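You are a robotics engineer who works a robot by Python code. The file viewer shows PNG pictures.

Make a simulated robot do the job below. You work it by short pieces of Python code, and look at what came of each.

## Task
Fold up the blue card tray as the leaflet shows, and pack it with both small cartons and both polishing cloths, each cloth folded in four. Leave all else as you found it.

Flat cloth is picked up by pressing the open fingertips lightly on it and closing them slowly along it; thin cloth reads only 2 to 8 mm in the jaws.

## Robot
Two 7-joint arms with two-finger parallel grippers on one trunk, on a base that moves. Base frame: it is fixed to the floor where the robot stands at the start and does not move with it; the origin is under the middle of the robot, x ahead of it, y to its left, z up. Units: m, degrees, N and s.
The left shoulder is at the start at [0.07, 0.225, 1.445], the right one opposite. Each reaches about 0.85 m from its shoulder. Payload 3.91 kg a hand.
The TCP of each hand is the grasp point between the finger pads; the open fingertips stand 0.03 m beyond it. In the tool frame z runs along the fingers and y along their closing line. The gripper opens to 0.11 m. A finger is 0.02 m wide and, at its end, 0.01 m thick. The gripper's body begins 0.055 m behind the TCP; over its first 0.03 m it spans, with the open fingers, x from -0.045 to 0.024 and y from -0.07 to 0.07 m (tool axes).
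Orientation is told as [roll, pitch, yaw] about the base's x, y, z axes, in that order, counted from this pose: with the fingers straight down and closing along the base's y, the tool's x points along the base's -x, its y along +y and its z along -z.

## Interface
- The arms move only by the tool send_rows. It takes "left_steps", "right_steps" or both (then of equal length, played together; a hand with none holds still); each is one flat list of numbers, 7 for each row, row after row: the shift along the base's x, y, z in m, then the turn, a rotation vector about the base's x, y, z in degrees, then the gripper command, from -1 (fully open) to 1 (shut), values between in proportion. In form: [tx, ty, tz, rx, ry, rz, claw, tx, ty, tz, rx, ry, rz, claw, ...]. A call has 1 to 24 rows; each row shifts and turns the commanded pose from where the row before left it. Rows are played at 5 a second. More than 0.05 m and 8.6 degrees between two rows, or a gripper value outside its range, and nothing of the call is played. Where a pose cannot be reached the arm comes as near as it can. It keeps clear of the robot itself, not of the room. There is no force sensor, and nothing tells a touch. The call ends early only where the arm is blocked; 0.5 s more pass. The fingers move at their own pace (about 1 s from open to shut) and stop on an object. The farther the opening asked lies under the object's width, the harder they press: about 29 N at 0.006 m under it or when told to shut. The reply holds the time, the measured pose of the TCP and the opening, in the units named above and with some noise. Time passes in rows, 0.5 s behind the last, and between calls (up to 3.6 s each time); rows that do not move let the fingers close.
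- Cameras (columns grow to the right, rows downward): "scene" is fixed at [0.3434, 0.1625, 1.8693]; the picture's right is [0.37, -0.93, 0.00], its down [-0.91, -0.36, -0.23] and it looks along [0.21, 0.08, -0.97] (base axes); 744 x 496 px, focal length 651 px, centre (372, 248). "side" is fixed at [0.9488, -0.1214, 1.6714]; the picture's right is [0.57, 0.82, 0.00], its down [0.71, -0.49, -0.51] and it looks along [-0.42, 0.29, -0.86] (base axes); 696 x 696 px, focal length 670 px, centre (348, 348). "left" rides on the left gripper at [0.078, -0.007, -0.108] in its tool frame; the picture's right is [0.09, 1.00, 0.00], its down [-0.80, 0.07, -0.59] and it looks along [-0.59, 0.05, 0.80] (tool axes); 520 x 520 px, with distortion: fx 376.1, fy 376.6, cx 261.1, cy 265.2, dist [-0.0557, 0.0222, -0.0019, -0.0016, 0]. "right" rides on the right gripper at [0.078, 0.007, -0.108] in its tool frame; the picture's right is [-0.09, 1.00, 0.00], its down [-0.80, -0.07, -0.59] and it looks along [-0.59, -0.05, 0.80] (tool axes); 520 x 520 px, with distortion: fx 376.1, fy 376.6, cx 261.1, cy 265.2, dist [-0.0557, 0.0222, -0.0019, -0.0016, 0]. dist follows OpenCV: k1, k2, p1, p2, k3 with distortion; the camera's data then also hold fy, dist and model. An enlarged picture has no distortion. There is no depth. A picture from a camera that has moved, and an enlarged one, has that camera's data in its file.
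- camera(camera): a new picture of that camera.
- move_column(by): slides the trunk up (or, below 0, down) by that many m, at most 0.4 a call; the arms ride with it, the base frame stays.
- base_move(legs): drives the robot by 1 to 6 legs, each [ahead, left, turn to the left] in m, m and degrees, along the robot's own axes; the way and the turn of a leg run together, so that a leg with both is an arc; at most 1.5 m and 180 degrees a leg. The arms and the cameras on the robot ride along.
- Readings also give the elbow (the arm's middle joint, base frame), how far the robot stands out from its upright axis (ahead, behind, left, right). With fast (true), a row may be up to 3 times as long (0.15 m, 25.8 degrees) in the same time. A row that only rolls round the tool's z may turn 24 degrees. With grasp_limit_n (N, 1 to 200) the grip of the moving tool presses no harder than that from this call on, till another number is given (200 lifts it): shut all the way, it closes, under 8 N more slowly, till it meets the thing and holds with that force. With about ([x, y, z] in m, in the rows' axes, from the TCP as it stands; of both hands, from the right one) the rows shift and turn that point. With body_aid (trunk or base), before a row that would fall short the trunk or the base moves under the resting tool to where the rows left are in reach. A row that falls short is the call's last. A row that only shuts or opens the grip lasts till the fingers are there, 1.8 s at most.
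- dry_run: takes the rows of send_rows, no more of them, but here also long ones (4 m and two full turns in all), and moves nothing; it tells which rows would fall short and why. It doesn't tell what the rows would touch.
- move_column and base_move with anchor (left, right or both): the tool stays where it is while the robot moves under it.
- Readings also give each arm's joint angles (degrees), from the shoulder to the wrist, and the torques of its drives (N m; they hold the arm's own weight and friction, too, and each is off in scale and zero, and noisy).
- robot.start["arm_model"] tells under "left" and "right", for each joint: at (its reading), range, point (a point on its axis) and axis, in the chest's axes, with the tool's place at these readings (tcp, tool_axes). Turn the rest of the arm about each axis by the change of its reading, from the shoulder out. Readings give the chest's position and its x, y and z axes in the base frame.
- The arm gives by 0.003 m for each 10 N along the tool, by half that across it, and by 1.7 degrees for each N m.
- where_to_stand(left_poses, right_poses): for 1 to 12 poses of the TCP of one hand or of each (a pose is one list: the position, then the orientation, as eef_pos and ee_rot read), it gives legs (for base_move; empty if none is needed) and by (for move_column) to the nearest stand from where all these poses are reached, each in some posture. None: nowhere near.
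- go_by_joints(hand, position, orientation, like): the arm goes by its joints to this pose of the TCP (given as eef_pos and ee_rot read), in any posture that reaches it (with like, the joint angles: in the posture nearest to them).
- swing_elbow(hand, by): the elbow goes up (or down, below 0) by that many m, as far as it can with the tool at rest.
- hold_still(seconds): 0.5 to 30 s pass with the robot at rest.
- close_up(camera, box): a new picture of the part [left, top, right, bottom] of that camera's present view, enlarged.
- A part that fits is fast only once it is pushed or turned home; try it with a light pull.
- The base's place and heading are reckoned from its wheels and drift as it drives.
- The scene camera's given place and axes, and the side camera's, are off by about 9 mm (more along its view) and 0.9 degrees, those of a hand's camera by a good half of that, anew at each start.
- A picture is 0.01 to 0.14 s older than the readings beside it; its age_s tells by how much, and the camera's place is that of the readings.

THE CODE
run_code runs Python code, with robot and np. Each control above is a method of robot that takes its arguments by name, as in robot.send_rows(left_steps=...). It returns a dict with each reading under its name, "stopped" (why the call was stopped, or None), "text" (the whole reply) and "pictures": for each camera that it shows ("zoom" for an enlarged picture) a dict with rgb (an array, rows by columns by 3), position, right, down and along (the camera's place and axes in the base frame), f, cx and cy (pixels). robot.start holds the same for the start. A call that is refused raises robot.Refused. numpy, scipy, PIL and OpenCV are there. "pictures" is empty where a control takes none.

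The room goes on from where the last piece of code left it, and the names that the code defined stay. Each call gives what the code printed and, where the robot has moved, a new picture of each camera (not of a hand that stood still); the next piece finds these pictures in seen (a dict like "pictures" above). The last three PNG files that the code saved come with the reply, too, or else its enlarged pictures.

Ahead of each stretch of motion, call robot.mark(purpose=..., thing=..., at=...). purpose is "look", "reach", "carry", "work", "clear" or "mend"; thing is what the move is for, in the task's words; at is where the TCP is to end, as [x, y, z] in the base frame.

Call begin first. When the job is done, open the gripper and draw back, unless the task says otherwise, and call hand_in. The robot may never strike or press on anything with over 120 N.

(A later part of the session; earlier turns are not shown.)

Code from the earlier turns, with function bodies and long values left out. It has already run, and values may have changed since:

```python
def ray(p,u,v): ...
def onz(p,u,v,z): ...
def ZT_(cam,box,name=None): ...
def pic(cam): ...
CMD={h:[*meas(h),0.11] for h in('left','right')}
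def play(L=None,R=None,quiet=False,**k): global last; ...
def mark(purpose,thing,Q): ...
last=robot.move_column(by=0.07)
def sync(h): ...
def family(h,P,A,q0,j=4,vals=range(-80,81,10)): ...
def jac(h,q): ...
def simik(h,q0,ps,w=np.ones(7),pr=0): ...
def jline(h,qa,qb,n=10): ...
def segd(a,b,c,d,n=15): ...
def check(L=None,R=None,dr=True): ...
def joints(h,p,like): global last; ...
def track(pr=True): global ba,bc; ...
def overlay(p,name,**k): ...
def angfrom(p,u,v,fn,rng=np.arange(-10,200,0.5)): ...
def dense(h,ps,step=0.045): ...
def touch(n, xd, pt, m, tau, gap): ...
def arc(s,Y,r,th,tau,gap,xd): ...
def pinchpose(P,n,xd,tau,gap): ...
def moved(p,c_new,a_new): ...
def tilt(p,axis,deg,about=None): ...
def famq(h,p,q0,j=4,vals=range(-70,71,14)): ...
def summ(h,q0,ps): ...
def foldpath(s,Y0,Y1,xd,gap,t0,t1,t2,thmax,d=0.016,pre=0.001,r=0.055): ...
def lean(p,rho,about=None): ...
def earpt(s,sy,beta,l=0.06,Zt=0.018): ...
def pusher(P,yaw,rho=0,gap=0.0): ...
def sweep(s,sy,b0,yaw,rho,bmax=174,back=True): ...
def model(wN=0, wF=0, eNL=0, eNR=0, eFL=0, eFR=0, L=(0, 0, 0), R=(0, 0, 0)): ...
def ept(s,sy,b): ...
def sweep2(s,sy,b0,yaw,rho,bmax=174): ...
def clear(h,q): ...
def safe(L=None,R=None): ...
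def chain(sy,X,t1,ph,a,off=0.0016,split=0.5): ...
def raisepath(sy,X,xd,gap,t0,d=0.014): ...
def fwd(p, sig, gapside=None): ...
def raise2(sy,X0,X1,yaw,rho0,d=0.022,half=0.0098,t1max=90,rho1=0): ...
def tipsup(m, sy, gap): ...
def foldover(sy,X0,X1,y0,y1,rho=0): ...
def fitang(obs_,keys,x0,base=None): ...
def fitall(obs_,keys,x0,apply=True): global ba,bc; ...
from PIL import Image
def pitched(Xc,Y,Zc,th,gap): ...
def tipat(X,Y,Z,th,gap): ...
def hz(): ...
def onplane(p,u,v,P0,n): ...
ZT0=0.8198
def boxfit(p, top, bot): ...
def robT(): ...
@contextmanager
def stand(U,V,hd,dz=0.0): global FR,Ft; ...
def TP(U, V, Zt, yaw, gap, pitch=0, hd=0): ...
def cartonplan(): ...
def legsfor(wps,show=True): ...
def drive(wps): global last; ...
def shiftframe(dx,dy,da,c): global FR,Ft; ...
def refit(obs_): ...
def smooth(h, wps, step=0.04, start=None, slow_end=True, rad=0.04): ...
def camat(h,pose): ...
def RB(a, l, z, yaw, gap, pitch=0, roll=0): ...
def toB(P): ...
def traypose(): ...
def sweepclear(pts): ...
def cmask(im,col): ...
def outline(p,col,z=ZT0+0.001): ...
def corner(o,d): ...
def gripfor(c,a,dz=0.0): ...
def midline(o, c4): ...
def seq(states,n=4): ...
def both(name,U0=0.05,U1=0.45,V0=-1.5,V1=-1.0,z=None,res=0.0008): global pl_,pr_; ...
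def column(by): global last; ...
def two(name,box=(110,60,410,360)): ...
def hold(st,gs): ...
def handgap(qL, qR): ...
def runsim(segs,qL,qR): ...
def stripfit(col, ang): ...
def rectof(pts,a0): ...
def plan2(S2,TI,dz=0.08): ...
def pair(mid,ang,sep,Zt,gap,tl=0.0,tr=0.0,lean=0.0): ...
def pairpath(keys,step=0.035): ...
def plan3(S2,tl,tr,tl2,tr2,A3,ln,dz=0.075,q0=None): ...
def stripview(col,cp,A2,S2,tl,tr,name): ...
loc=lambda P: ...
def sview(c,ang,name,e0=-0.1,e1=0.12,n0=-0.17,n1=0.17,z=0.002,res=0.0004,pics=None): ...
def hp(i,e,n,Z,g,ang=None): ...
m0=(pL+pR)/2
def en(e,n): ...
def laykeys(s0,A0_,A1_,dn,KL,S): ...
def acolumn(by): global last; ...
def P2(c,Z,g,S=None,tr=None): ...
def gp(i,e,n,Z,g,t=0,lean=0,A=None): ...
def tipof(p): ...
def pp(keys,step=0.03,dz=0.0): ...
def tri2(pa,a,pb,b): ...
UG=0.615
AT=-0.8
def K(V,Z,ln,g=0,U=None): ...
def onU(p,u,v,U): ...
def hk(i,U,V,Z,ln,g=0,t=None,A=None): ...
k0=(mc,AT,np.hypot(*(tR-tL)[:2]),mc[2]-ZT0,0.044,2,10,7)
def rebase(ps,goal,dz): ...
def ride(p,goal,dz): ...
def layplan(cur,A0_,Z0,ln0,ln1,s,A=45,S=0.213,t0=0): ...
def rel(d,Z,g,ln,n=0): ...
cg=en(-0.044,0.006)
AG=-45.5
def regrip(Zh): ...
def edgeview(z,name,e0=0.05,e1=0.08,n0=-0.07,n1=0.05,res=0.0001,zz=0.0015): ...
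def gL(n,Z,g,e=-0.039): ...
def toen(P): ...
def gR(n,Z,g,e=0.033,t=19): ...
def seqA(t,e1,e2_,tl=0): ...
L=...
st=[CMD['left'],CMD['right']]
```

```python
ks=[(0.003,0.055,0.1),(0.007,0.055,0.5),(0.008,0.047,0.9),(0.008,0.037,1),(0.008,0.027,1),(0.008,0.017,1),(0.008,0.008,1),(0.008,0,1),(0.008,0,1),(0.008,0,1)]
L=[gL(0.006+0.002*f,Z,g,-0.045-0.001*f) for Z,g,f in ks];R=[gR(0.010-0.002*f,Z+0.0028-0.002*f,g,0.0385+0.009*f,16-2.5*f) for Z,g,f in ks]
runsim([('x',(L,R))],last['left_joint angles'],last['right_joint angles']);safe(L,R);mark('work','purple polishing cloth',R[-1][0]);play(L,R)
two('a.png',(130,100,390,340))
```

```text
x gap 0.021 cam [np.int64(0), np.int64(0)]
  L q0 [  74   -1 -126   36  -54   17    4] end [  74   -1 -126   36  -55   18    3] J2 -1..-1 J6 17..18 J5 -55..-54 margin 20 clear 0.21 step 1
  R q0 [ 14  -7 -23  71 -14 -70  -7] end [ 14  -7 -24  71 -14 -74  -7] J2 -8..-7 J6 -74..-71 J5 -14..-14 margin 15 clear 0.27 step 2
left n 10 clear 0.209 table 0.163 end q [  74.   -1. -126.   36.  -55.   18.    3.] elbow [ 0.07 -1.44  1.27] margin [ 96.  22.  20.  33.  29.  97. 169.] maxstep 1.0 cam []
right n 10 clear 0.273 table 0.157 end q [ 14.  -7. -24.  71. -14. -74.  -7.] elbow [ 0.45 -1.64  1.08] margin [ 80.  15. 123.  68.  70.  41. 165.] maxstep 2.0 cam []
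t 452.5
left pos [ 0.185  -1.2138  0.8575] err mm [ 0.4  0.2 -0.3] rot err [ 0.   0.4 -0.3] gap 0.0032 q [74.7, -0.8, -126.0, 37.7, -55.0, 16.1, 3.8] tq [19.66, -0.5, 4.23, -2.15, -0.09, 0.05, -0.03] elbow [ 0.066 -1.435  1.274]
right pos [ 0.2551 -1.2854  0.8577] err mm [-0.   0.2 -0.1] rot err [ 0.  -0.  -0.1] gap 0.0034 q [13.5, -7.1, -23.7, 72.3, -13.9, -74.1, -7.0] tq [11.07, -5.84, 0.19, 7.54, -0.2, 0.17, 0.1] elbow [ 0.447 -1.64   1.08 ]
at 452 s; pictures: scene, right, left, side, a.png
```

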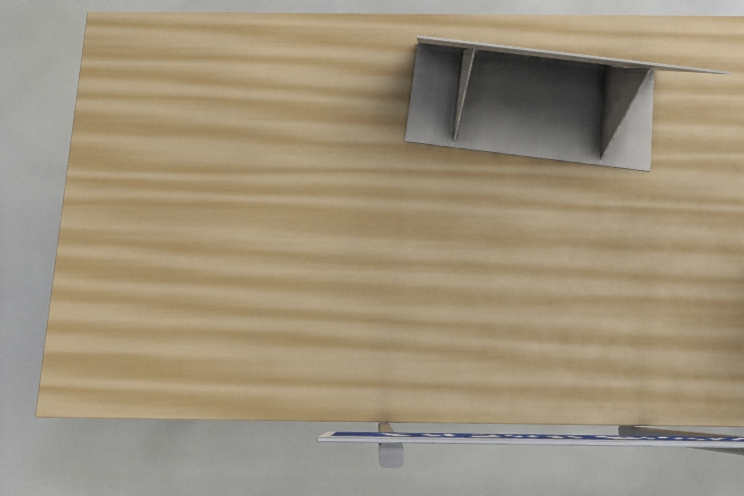

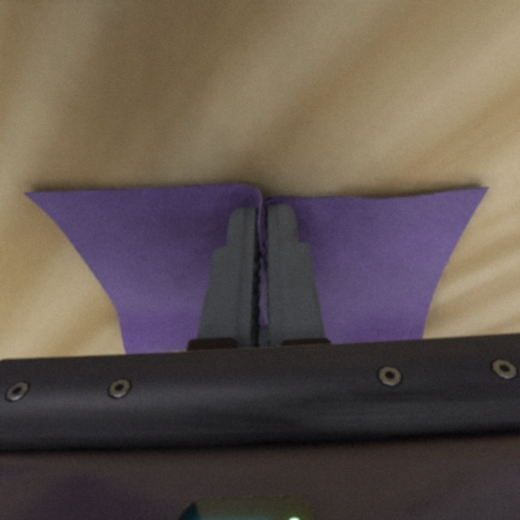

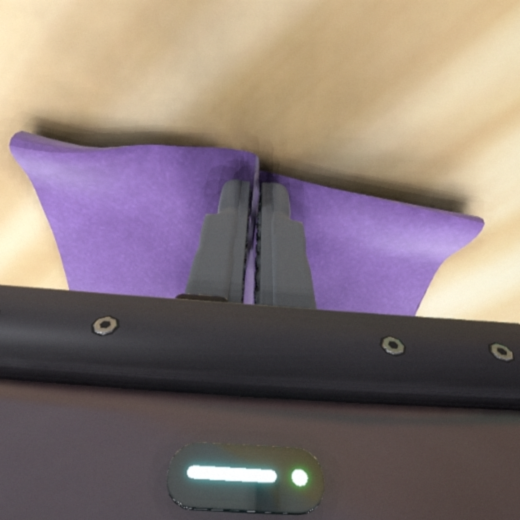

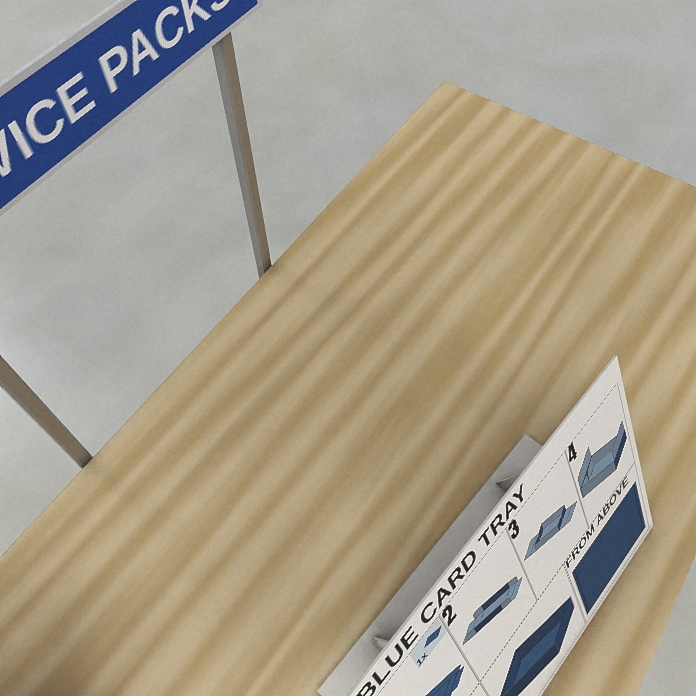

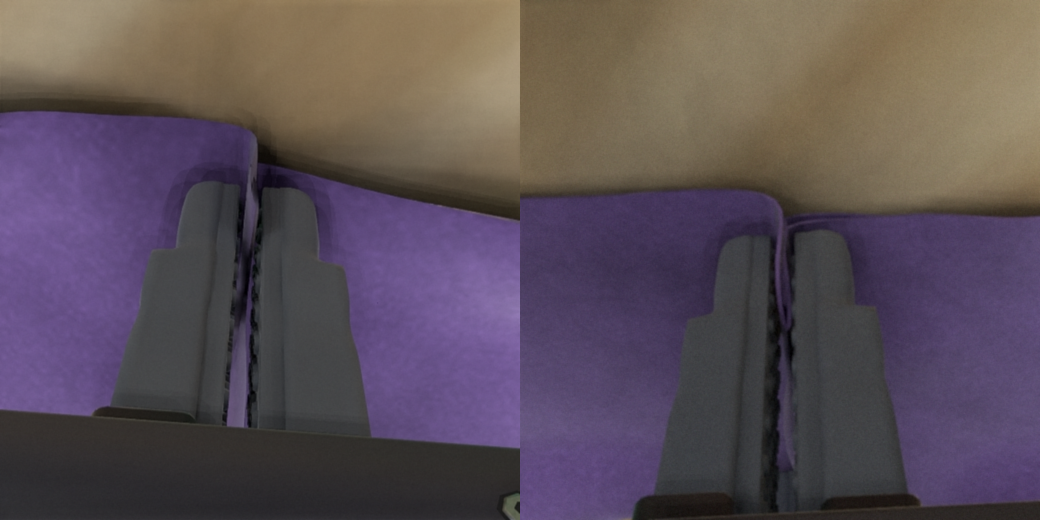

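```python
mark('carry','purple polishing cloth',[0.535,-1.42,ZT0+0.05])
column(0.075);sync('left');sync('right')
for h in CMD: CMD[h][2]=0
tL,tR=tipof(CMD['left']),tipof(CMD['right']);mc=(tL+tR)/2;dd=tR-tL;SS=np.hypot(*dd[:2]);A0_=np.degrees(np.arctan2(dd[1],dd[0]));DZ=dd[2];print(mc-[0,0,ZT0],SS,A0_,DZ)
hd=robT()[2];c3=RB(0.555,0,0,0,0)[0];tl2,tr2=0,14
up=pp([(mc,A0_,SS,mc[2]-ZT0,0,0,13.5,0),(mc*0.9+c3*0.1,A0_+4,SS,0.122,0,0,14,2),(mc*0.5+c3*0.5,-22,SS,0.145,0,0,14,8),(c3,hd-90,SS,0.15,0,tl2,tr2,14)],0.028,DZ)
runsim([('up',up)],last['left_joint angles'],last['right_joint angles']);safe(*up);play(*up)
two('a.png',(60,40,460,360))
```

```text
stopped None chest [1.104, -0.8448, 1.4387]
left pos [ 0.1853 -1.2142  0.9317] err mm [ 0.4  0.2 -0.3] rot err [ 0.1  0.3 -0.3] gap 0.0032 q [74.7, -0.4, -125.3, 38.3, -55.0, 15.3, 3.7] tq [19.59, -0.46, 4.22, -2.2, -0.1, -0.06, 0.06] elbow [ 0.064 -1.435  1.349]
right pos [ 0.256  -1.2852  0.9321] err mm [-0.   0.2 -0.1] rot err [ 0.  -0.  -0.1] gap 0.0034 q [13.5, -7.0, -23.7, 72.4, -14.2, -74.2, -6.7] tq [10.62, -6.34, 0.48, 7.75, -0.28, 0.08, 0.09] elbow [ 0.448 -1.641  1.155]
[ 0.2182 -1.2472  0.0825] 0.09333064804335912 -45.01884089390702 0.0012284454635175246
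up gap 0.022 cam [np.int64(0), np.int64(0)]
  L q0 [  75    0 -125   38  -55   15    4] end [  78   14 -107   72  -59  -17   57] J2 2..15 J6 -17..14 J5 -59..-56 margin 24 clear 0.21 step 7
  R q0 [ 14  -7 -24  72 -14 -74  -7] end [ 17  -5  -7  79 -46 -77 -38] J2 -7..-5 J6 -81..-76 J5 -46..-16 margin 16 clear 0.20 step 4
left n 10 clear 0.211 table 0.256 end q [  78.   14. -107.   72.  -59.  -17.   57.] elbow [-0.01 -1.43  1.37] margin [ 90.  25.  24.  40.  25.  98. 115.] maxstep 7.0 cam []
right n 10 clear 0.198 table 0.251 end q [ 17.  -5.  -7.  79. -46. -77. -38.] elbow [ 0.47 -1.62  1.16] margin [ 79.  16. 124.  62.  38.  34. 134.] maxstep 4.0 cam []
t 457.2
left pos [ 0.2288 -1.2453  0.9984] err mm [0.4 0.5 0.1] rot err [-0.1 -0.3 -0. ] gap 0.0031 q [77.6, 14.2, -107.1, 72.9, -59.6, -17.6, 57.7] tq [17.84, -0.54, 7.59, 0.36, 0.31, -0.22, 0.06] elbow [-0.009 -1.433  1.37 ]
right pos [ 0.3287 -1.2479  0.9993] err mm [-0.3 -0.4  0.6] rot err [ 0.2  0.3 -0.2] gap 0.0034 q [15.8, -4.7, -6.3, 80.6, -46.7, -76.7, -37.1] tq [12.32, -2.92, 0.05, 7.29, -0.08, 0.28, 0.08] elbow [ 0.466 -1.628  1.157]
at 457 s; pictures: scene, right, left, side, a.png
```

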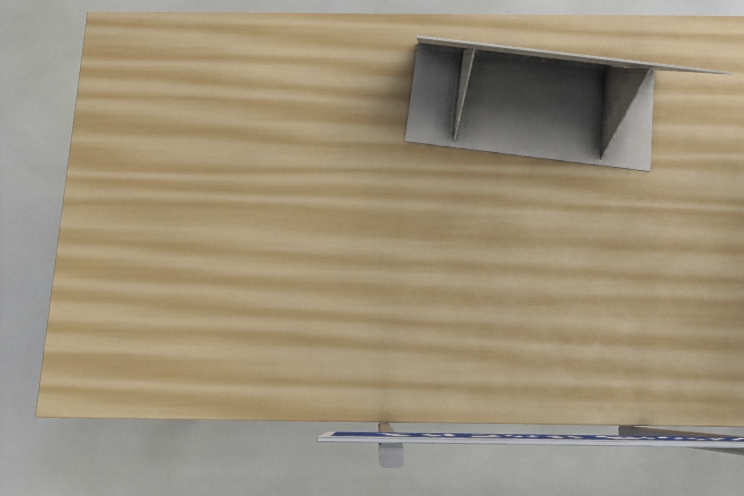

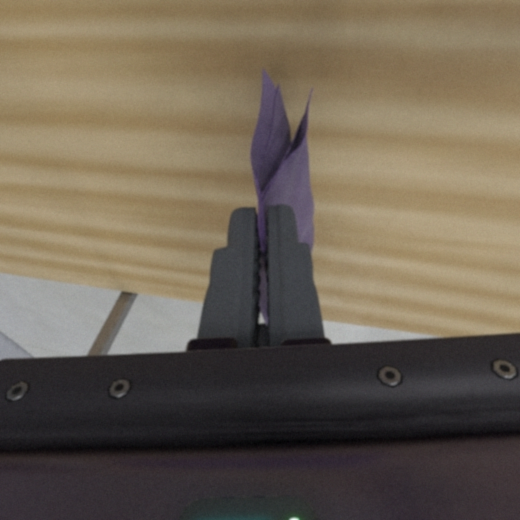

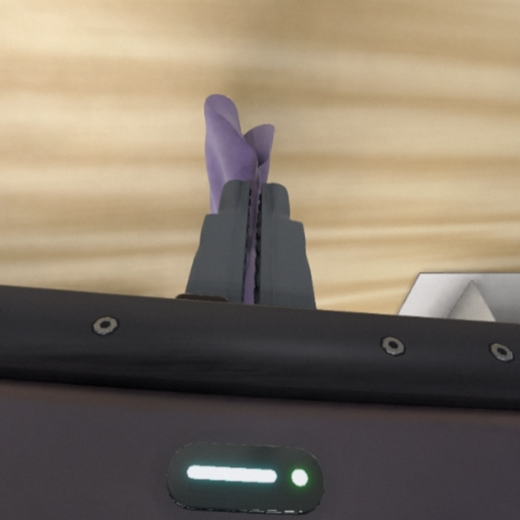

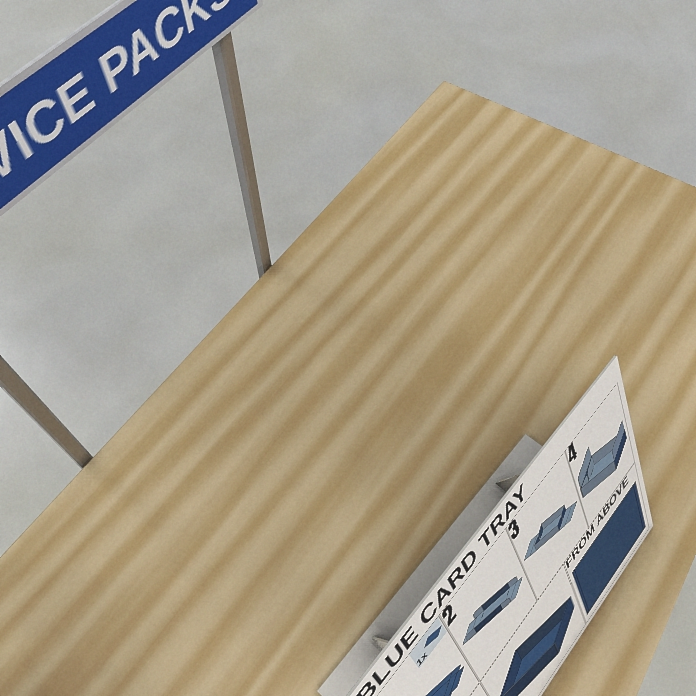

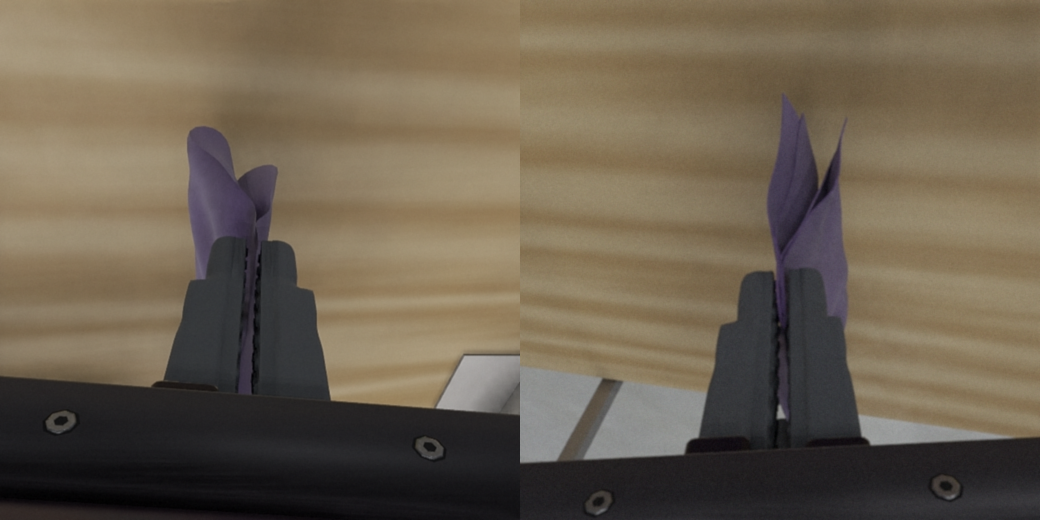

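```python
import inspect
print(robT(), CMD, SS, DZ, UG, tl2, tr2, AT)
```

```text
(np.float64(0.2645722545970547), np.float64(-1.794329551584565), np.float64(88.90053803707983)) {'left': [array([ 0.2284, -1.2458,  0.9983]), array([[-0.9998,  0.0186,  0.0046],
       [ 0.0192,  0.9701,  0.2419],
       [ 0.    ,  0.2419, -0.9703]]), np.float64(0.0)], 'right': [array([ 0.329 , -1.2475,  0.9987]), array([[ 0.9712, -0.0186, -0.2374],
       [ 0.0399, -0.9701,  0.2393],
       [-0.2347, -0.2419, -0.9415]]), np.float64(0.0)]} 0.09333064804335912 0.0012284454635175246 0.615 0 14 -0.8
at 457 s; pictures: none, as the robot has not moved
```

```python
pl_=pic('left');pr_=pic('right')
print(type(pl_), pl_.keys() if hasattr(pl_,'keys') else None)
Image.fromarray(np.hstack([pl_['rgb'],pr_['rgb']])).save('a.png')
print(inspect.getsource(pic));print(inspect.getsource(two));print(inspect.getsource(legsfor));print(legsfor([(0.488,-1.812,90)]))
```

```text
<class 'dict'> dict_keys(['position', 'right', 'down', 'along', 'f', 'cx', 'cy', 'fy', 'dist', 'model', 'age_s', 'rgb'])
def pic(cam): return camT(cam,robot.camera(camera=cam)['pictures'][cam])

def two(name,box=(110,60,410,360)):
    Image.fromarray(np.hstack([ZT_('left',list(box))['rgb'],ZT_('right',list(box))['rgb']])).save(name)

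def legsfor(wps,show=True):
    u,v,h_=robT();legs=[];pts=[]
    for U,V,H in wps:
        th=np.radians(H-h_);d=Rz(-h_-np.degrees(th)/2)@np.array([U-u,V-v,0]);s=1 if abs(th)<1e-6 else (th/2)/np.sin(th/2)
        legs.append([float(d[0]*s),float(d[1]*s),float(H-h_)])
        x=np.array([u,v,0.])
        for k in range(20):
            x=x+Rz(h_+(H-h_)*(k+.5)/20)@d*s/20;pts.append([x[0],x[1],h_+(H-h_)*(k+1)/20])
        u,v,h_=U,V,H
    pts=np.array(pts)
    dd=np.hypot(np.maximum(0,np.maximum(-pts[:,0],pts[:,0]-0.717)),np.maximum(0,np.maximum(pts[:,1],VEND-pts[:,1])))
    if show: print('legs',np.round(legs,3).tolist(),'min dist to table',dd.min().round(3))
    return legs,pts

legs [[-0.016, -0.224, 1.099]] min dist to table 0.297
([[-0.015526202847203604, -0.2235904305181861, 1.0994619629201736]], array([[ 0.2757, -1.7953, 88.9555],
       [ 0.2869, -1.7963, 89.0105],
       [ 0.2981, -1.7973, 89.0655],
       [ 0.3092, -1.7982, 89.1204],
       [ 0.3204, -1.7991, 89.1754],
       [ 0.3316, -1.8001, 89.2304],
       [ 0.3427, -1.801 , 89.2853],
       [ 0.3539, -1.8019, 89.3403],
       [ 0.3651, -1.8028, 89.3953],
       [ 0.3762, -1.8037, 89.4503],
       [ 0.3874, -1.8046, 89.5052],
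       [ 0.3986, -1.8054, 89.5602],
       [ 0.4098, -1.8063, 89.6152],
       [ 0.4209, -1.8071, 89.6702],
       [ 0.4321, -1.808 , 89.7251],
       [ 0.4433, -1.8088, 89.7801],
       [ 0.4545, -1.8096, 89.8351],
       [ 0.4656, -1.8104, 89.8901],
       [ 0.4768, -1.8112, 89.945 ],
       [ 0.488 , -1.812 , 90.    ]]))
at 458 s; pictures: a.png
```

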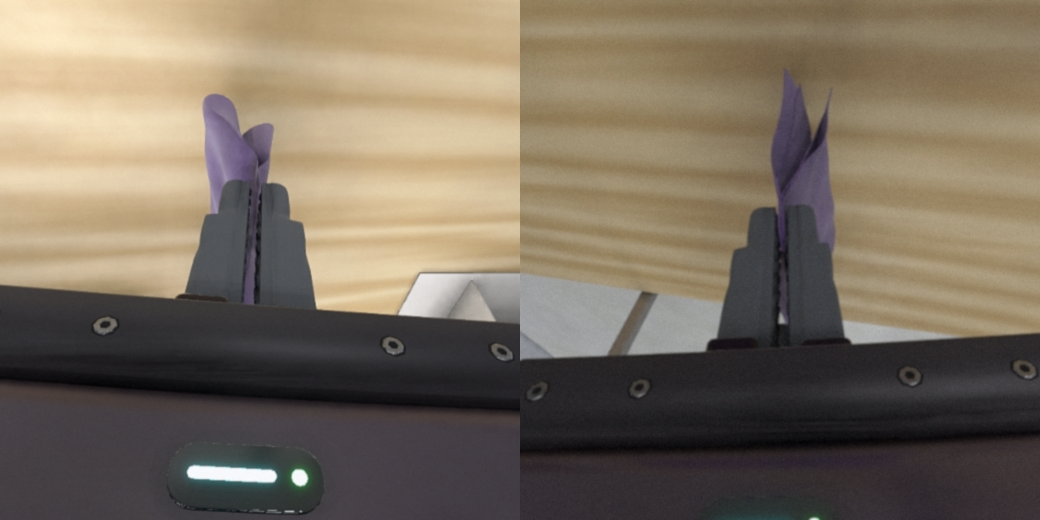

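```python
mark('carry','purple polishing cloth, folded in four, into the tray',[0.488,-1.257,ZT0+0.18])
drive([(0.488,-1.812,90)])
both('a.png',0.38,0.74,-1.56,-1.2,z=ZT0+0.07,res=0.0007)
Image.fromarray(np.hstack([pl_['rgb'],pr_['rgb']])).save('b.png')
print([tipof(CMD[h]) for h in CMD])
```

```text
legs [[-0.016, -0.224, 1.099]] min dist to table 0.297
stopped None t 460.0 at [ 0.485 -1.808 90.201]
left pos [ 0.4372 -1.263   0.9986] err mm [0.4 0.5 0.1] rot err [-0.1 -0.3 -0. ] gap 0.0031 q [77.6, 14.2, -107.1, 72.9, -59.6, -17.7, 57.7] tq [17.96, -0.43, 7.6, 0.22, 0.27, -0.11, 0.0] elbow [ 0.202 -1.456  1.37 ]
right pos [ 0.537  -1.2636  0.9992] err mm [-0.3 -0.4  0.6] rot err [ 0.2  0.3 -0.2] gap 0.0034 q [15.9, -4.8, -6.2, 80.4, -47.0, -77.0, -37.3] tq [12.9, -3.53, -0.15, 7.08, -0.08, 0.38, 0.05] elbow [ 0.681 -1.639  1.158]
[array([ 0.4367, -1.2562,  0.9694]), array([ 0.5301, -1.2563,  0.9703])]
at 460 s; pictures: scene, right, left, side, a.png, b.png
```

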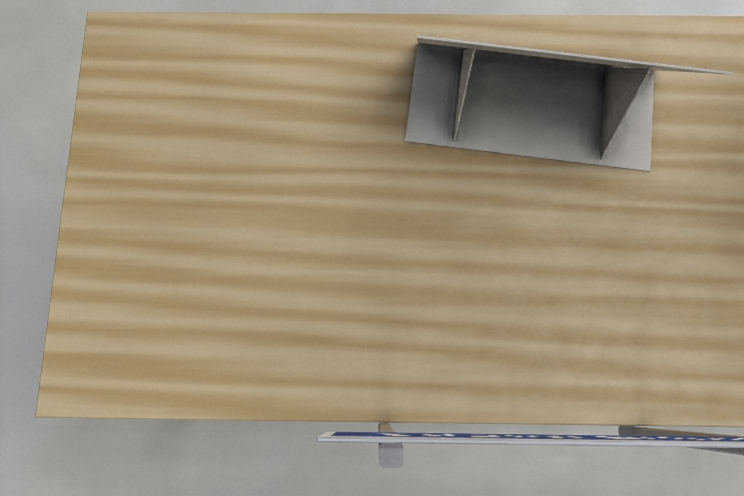

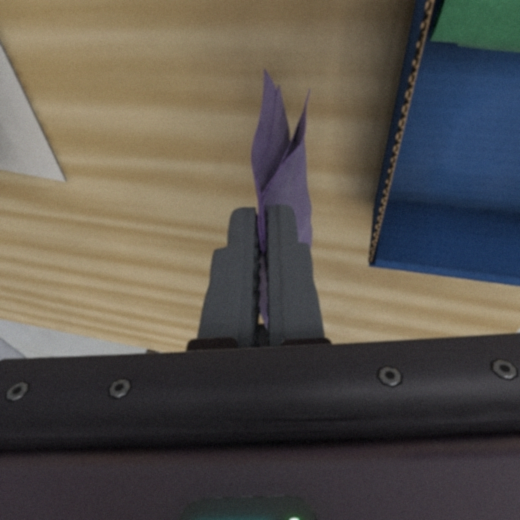

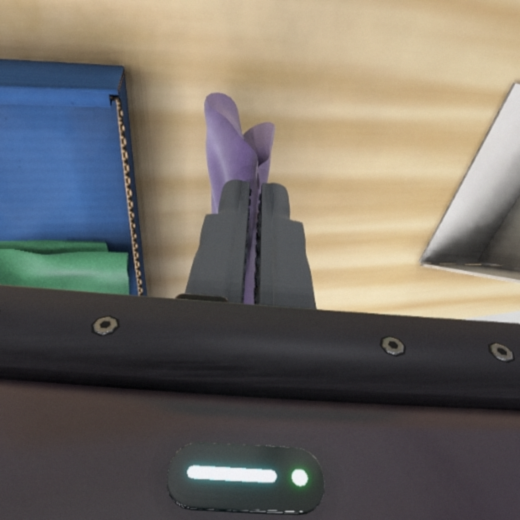

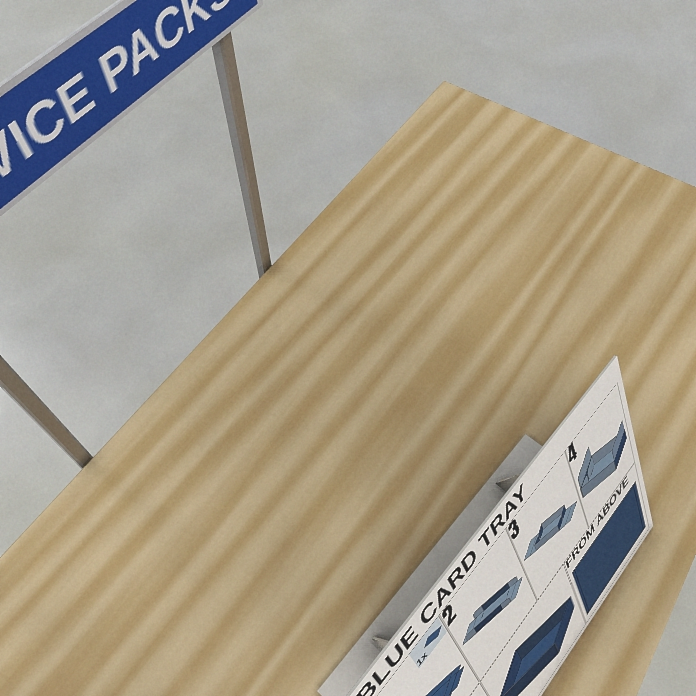

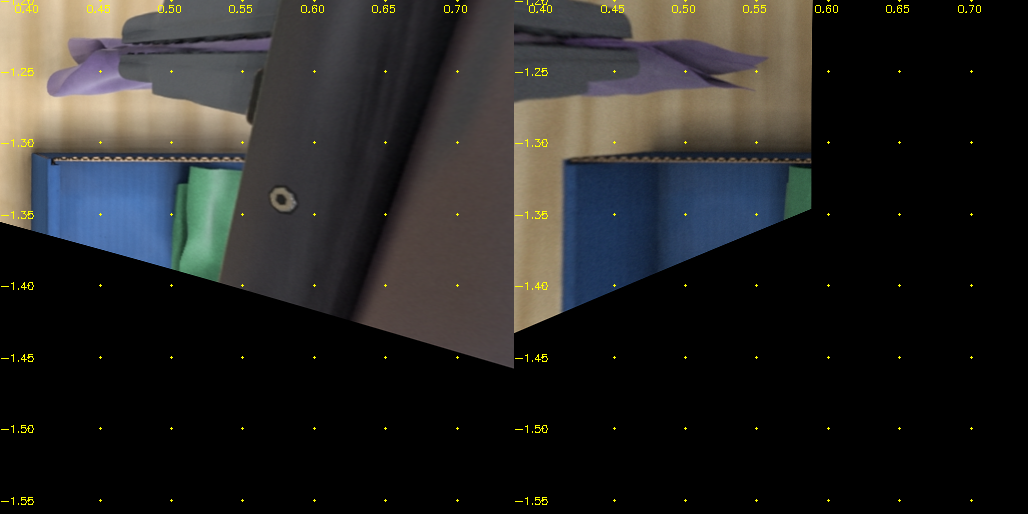

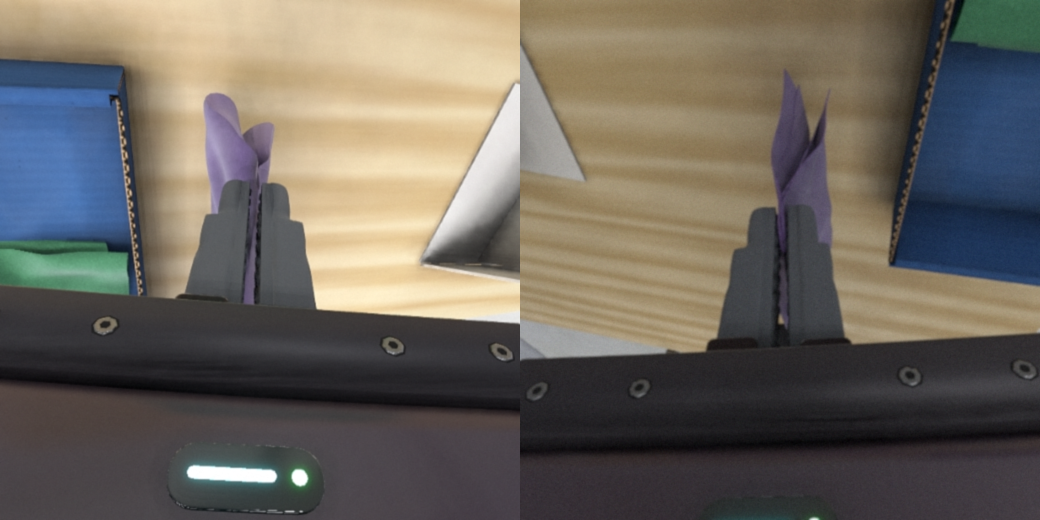

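```python
both('a.png',0.39,0.58,-1.42,-1.29,z=ZT0+0.071,res=0.0003)
print(tri2(pl_,(116,96),pr_,(372,263)))
both('b.png',0.39,0.58,-1.42,-1.29,z=ZT0+0.003,res=0.0003)
```

```text
(array([ 0.4153, -1.3127,  0.0681]), np.float64(0.0008343805645647721))
at 460 s; pictures: a.png, b.png
```

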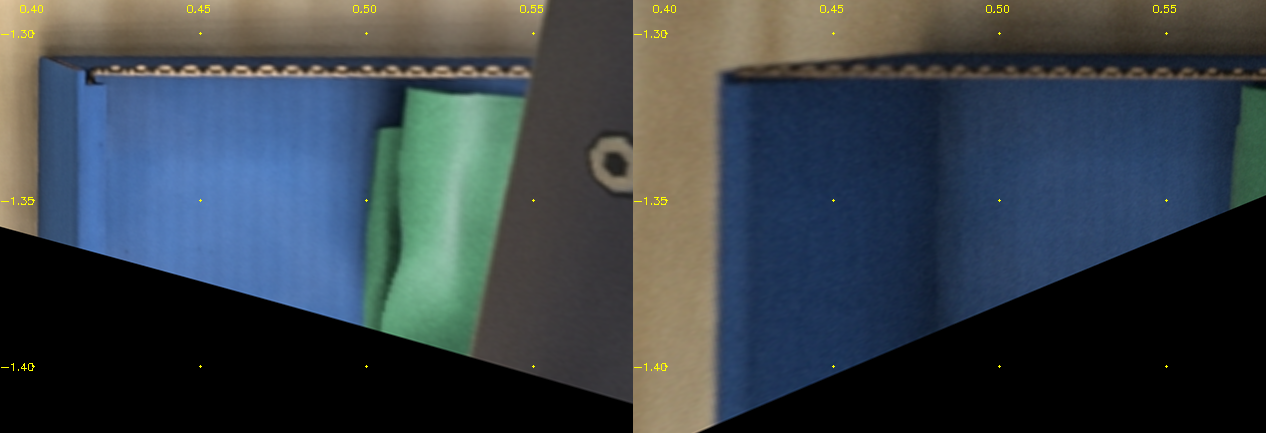

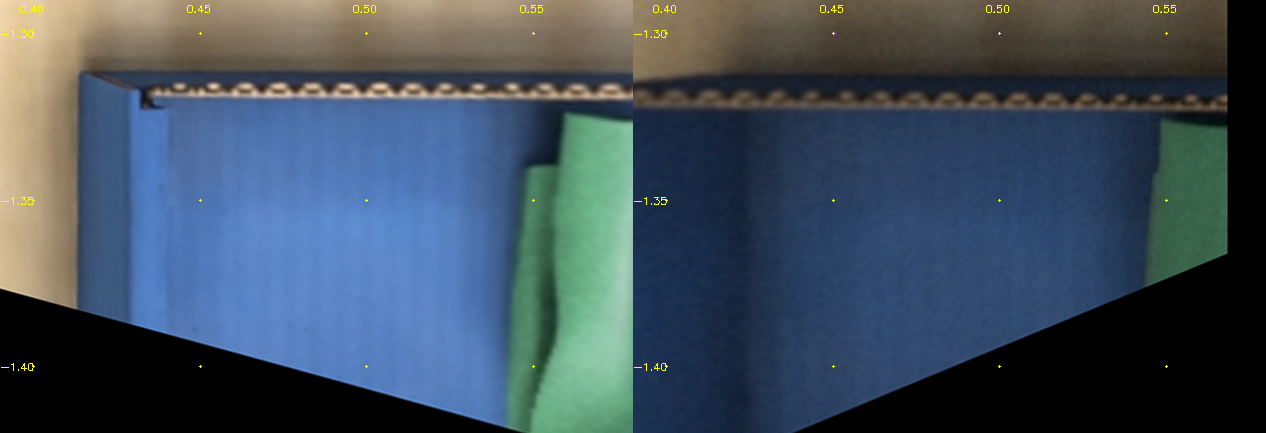

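```python
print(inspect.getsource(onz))
for z in (0.045,0.055,0.08): print(z,onz(pl_,(218,95),ZT0+z),onz(pl_,(265,124),ZT0+z),onz(pr_,(265,70),ZT0+z),onz(pr_,(310,90),ZT0+z))
UG=0.493;dv=0.005
m0=(tipof(CMD['left'])+tipof(CMD['right']))/2;print(m0)
k0=(m0[:2],-0.0+np.degrees(np.arctan2(*(tipof(CMD['right'])-tipof(CMD['left']))[1::-1])),SS,0.15,0,tl2,tr2,14)
keys=[k0,K(-1.272+dv,0.142,14,U=0.491),K(-1.305+dv,0.122,14),K(-1.345+dv,0.095,14),K(-1.372+dv,0.062,14),K(-1.40+dv,0.035,13),K(-1.424+dv,0.021,12)]
L,R=pp(keys,0.02,DZ);print(len(L))
print(L[0][0]-CMD['left'][0],R[0][0]-CMD['right'][0])
runsim([('lay',(L,R))],last['left_joint angles'],last['right_joint angles'])
safe(L,R)
```

```text
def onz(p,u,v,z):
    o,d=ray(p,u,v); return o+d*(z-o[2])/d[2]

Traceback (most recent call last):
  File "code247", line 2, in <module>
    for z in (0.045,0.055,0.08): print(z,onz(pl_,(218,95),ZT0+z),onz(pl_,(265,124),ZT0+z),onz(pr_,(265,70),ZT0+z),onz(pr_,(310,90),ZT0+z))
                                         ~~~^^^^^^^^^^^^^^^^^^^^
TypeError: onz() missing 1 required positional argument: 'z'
at 460 s; pictures: none, as the robot has not moved
```

```python
for z in (0.045,0.055,0.08): print(z,onz(pl_,218,95,ZT0+z),onz(pl_,265,124,ZT0+z),onz(pr_,265,70,ZT0+z),onz(pr_,310,90,ZT0+z))
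UG=0.493;dv=0.005
m0=(tipof(CMD['left'])+tipof(CMD['right']))/2;print(m0)
k0=(m0[:2],-0.0+np.degrees(np.arctan2(*(tipof(CMD['right'])-tipof(CMD['left']))[1::-1])),SS,0.15,0,tl2,tr2,14)
keys=[k0,K(-1.272+dv,0.142,14,U=0.491),K(-1.305+dv,0.122,14),K(-1.345+dv,0.095,14),K(-1.372+dv,0.062,14),K(-1.40+dv,0.035,13),K(-1.424+dv,0.021,12)]
L,R=pp(keys,0.02,DZ);print(len(L))
print(L[0][0]-CMD['left'][0],R[0][0]-CMD['right'][0])
runsim([('lay',(L,R))],last['left_joint angles'],last['right_joint angles'])
safe(L,R)
```

```text
0.045 [ 0.4181 -1.2561  0.8648] [ 0.4344 -1.2252  0.8648] [ 0.5453 -1.2336  0.8648] [ 0.5346 -1.2597  0.8648]
0.055 [ 0.4158 -1.2577  0.8748] [ 0.4314 -1.228   0.8748] [ 0.5497 -1.2361  0.8748] [ 0.5395 -1.261   0.8748]
0.08 [ 0.4102 -1.2615  0.8998] [ 0.4241 -1.2351  0.8998] [ 0.5607 -1.2425  0.8998] [ 0.5517 -1.2644  0.8998]
[ 0.4834 -1.2562  0.9698]
14
[ 0.0044 -0.0064 -0.0052] [ 0.0045 -0.0074 -0.0049]
lay gap 0.023 cam [np.int64(0), np.int64(0)]
  L q0 [  78   14 -107   73  -60  -18   58] end [  62   15 -117   83  -46  -34   63] J2 14..16 J6 -34..-18 J5 -59..-46 margin 25 clear 0.19 step 2
  R q0 [ 16  -5  -6  80 -47 -77 -37] end [ -7  13 -25  91 -28 -58 -35] J2 -4..13 J6 -76..-58 J5 -46..-28 margin 19 clear 0.21 step 3
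left n 14 clear 0.195 table 0.175 end q [  62.   15. -117.   83.  -46.  -34.   63.] elbow [ 0.2  -1.48  1.29] margin [ 93.  37.  30.  61.  25.  81. 109.] maxstep 2.0 cam []
right n 14 clear 0.211 table 0.170 end q [ -7.  13. -25.  91. -28. -58. -35.] elbow [ 0.77 -1.76  1.14] margin [ 59.  19. 122.  53.  38.  39. 135.] maxstep 3.0 cam []
at 460 s; pictures: scene, side
```

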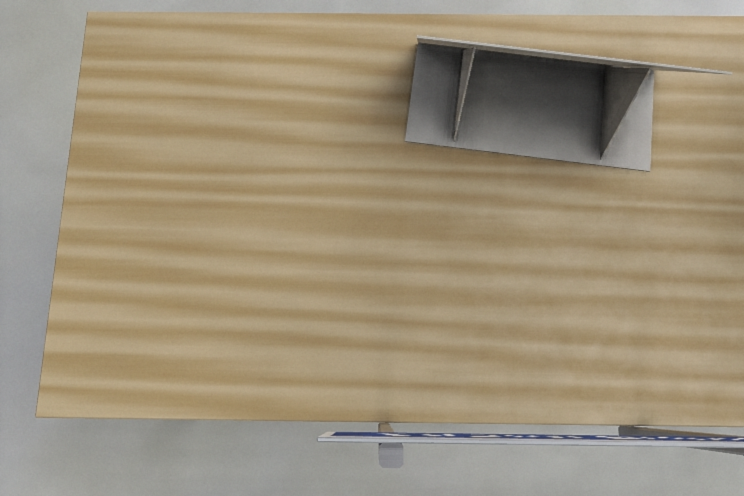

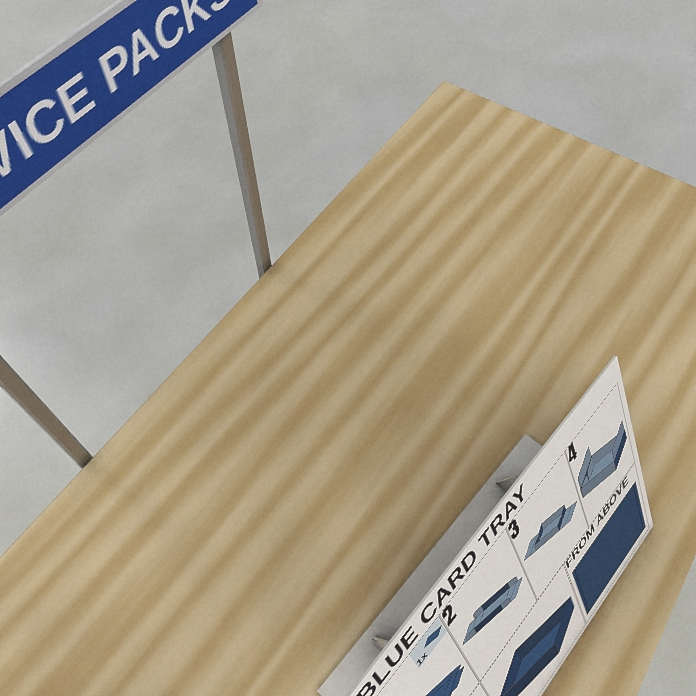

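```python
UG=0.496
keys=[k0,K(-1.272+dv,0.142,14,U=0.493),K(-1.305+dv,0.122,14),K(-1.345+dv,0.095,14),K(-1.372+dv,0.062,14),K(-1.40+dv,0.035,13)]
L,R=pp(keys,0.018,DZ);safe(L,R)
mark('carry','purple polishing cloth, folded in four, into the tray',[0.496,-1.42,ZT0+0.05])
play(L,R)
both('a.png',0.39,0.62,-1.53,-1.28,z=ZT0+0.01,res=0.0005)
```

```text
left n 14 clear 0.194 table 0.189 end q [  64.   14. -116.   82.  -48.  -32.   63.] elbow [ 0.2  -1.48  1.3 ] margin [ 93.  36.  31.  62.  25.  83. 109.] maxstep 2.0 cam []
right n 14 clear 0.210 table 0.183 end q [ -5.  11. -23.  90. -30. -59. -36.] elbow [ 0.76 -1.74  1.14] margin [ 61.  19. 124.  53.  38.  39. 135.] maxstep 2.0 cam []
t 464.3
left pos [ 0.4481 -1.3996  0.8834] err mm [-1.1  1.5 -0. ] rot err [ 0.2 -0.2  0. ] gap 0.0031 q [63.7, 14.6, -115.5, 82.0, -47.8, -32.7, 62.4] tq [13.9, -0.81, 6.42, 2.13, 0.25, -0.15, -0.01] elbow [ 0.199 -1.482  1.301]
right pos [ 0.5491 -1.4033  0.885 ] err mm [-0.7 -1.   1.2] rot err [0.4 0.2 0.1] gap 0.0034 q [-5.5, 11.9, -23.2, 91.1, -30.5, -58.8, -35.3] tq [5.96, -1.47, 1.53, 7.18, -0.1, 0.26, 0.07] elbow [ 0.763 -1.749  1.144]
at 464 s; pictures: scene, right, left, side, a.png
```

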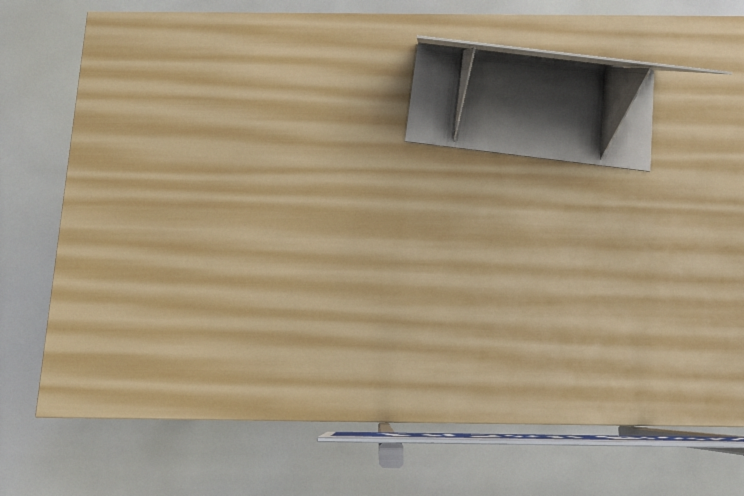

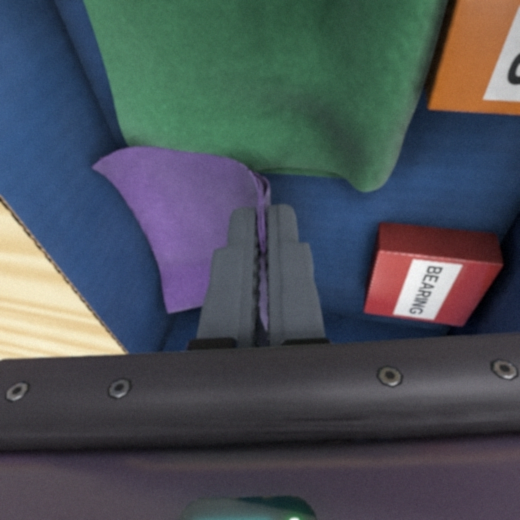

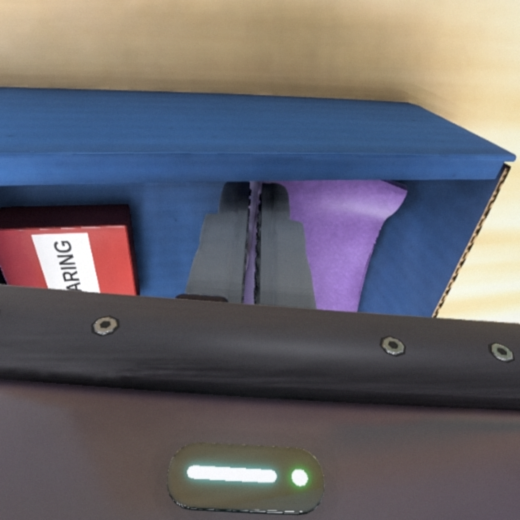

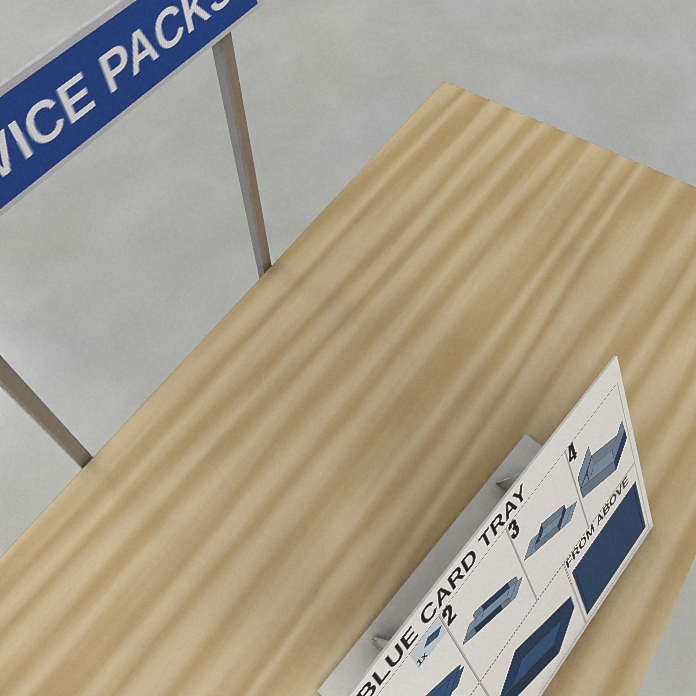

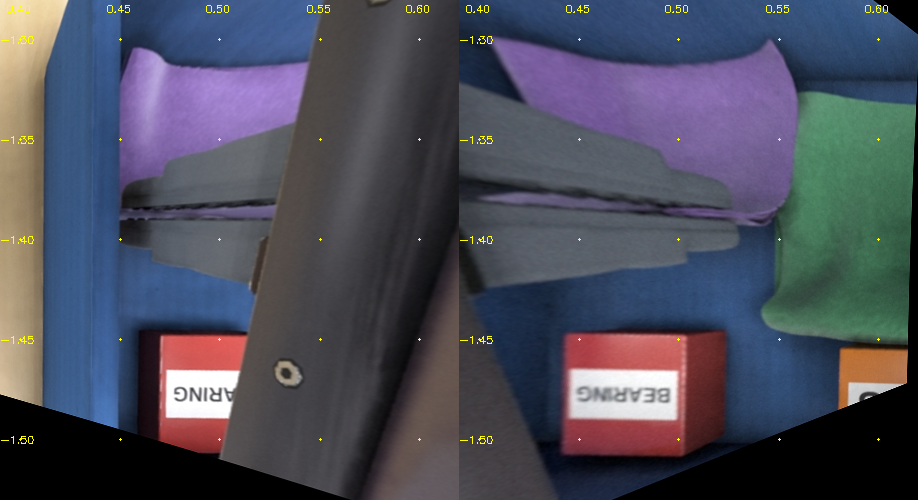

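```python
print(tri2(pl_,(408,190),pr_,(168,312)))
def onV(p,u,v,V):
    o,d=ray(p,u,v);x=o+d*(V-o[1])/d[1];x[2]-=ZT0;return x
print(onV(pr_,93,166,-1.316),onV(pr_,168,312,-1.315),onV(pl_,408,190,-1.315),onV(pr_,140,230,-1.315))
keys=[K(-1.40+dv,0.035,13),K(-1.421,0.021,12)]
L,R=pp(keys,0.012,DZ);safe(L,R)
play(L,R)
both('a.png',0.39,0.62,-1.53,-1.28,z=ZT0+0.007,res=0.0005)
```

```text
(array([ 0.4454, -1.3196,  0.0309]), np.float64(0.0004043683894718001))
[ 0.5592 -1.316   0.0262] [ 0.437  -1.315   0.0264] [ 0.4484 -1.315   0.0246] [ 0.5071 -1.315   0.0153]
left n 4 clear 0.349 table 0.175 end q [  62.   14. -117.   82.  -47.  -34.   63.] elbow [ 0.2  -1.49  1.29] margin [107.  37.  30.  62.  36.  81. 109.] maxstep 1.0 cam []
right n 4 clear 0.364 table 0.170 end q [ -8.  13. -25.  91. -29. -58. -35.] elbow [ 0.77 -1.76  1.14] margin [ 58.  35. 122.  53.  54.  56. 137.] maxstep 1.0 cam []
t 465.5
left pos [ 0.4484 -1.4256  0.8698] err mm [-0.9  1.   0.3] rot err [-0.  -0.2  0. ] gap 0.0031 q [61.4, 14.6, -116.3, 82.9, -46.9, -34.3, 62.8] tq [13.45, -0.9, 6.03, 2.8, 0.25, -0.11, 0.0] elbow [ 0.199 -1.489  1.29 ]
right pos [ 0.5486 -1.4285  0.8709] err mm [-1.2 -0.7  1. ] rot err [ 0.3  0.1 -0.1] gap 0.0034 q [-8.1, 13.5, -25.2, 91.8, -28.1, -57.3, -35.1] tq [5.31, -1.38, 1.5, 6.89, -0.25, 0.13, 0.08] elbow [ 0.77  -1.763  1.146]
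at 466 s; pictures: scene, right, left, side, a.png
```

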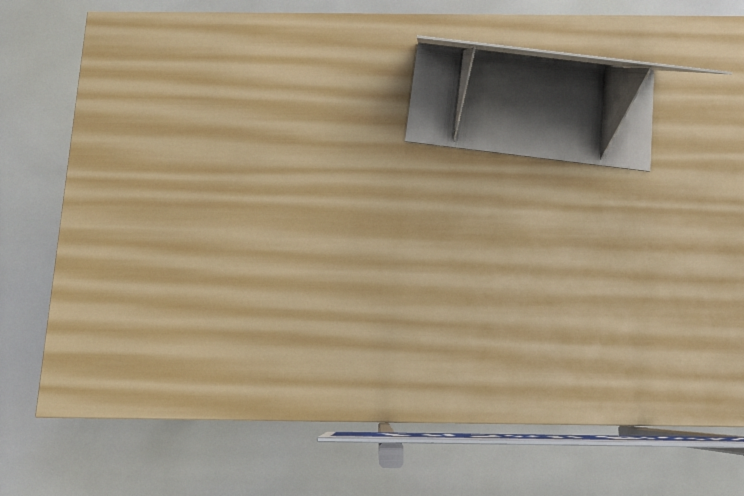

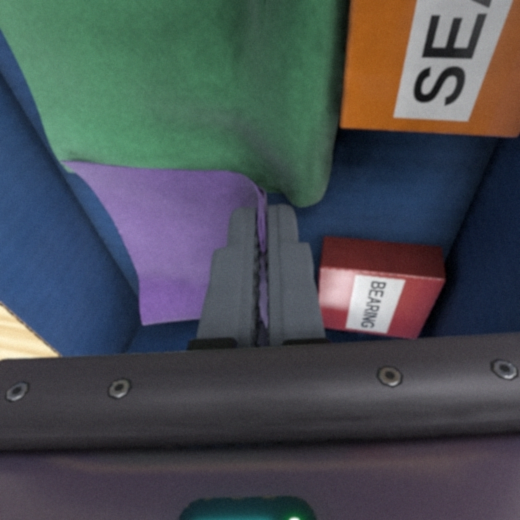

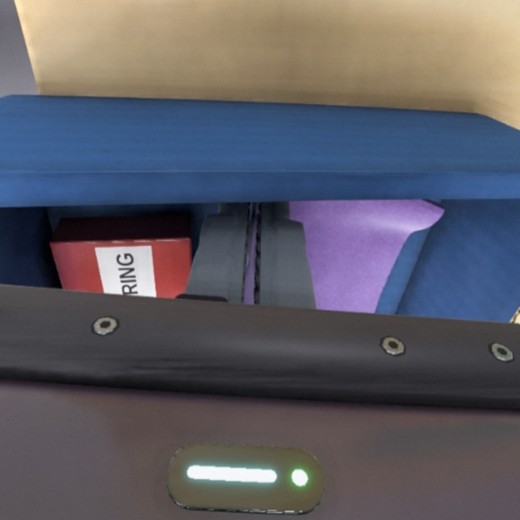

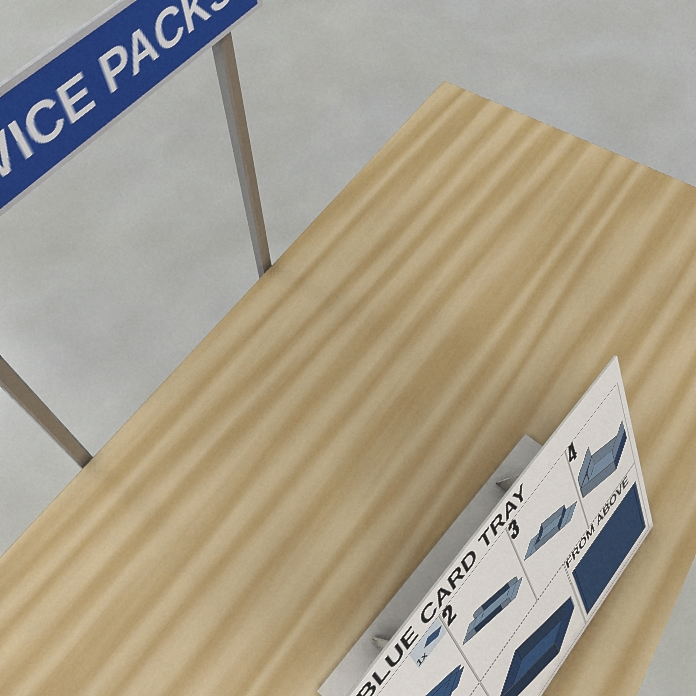

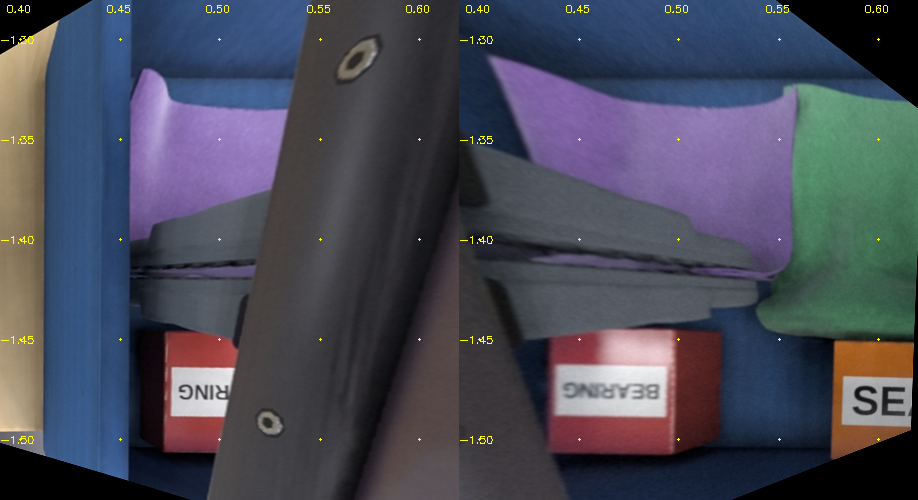

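```python
print(tri2(pl_,(443,211),pr_,(142,325)))
g=0.018
st=[CMD['left'],CMD['right']]
A,B=hold(st,[g])
keys=[K(-1.421,0.021,12,g),K(-1.424,0.025,12,g),K(-1.434,0.031,11,g),K(-1.449,0.036,9,g),K(-1.447,0.06,9,g),K(-1.425,0.105,8,g)]
L,R=pp(keys,0.012,DZ)
# clearance of the near finger to the carton top (0.026) and near rim (V -1.502, Z 0.07)
for p in L[::2]:
    t=tipof(p);near=t+p[1][:,1]*(-1 if p[1][1,1]>0 else 1)*(g/2+0.01)
    print(np.round(t-[0,0,ZT0],3),np.round(near-[0,0,ZT0],3))
safe(A+L,B+R)
```

```text
(array([ 0.4496, -1.3342,  0.0291]), np.float64(0.001374606893697182))
[ 0.449 -1.425  0.025] [ 0.449 -1.443  0.021]
[ 0.449 -1.439  0.032] [ 0.449 -1.458  0.029]
[ 0.449 -1.447  0.046] [ 0.449 -1.466  0.043]
[ 0.449 -1.443  0.067] [ 0.449 -1.461  0.064]
[ 0.449 -1.434  0.085] [ 0.449 -1.453  0.082]
[ 0.449 -1.427  0.099] [ 0.449 -1.446  0.096]
left n 13 clear 0.351 table 0.175 end q [  69.   19. -109.   95.  -63.  -30.   72.] elbow [ 0.18 -1.47  1.33] margin [101.  37.  31.  49.  21.  80. 100.] maxstep 2.0 cam []
right n 13 clear 0.364 table 0.170 end q [-11.  -2.  -8. 103. -51. -78. -31.] elbow [ 0.7  -1.78  1.14] margin [ 54.  21. 122.  41.  33.  37. 137.] maxstep 3.0 cam []
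at 466 s; pictures: scene, side
```

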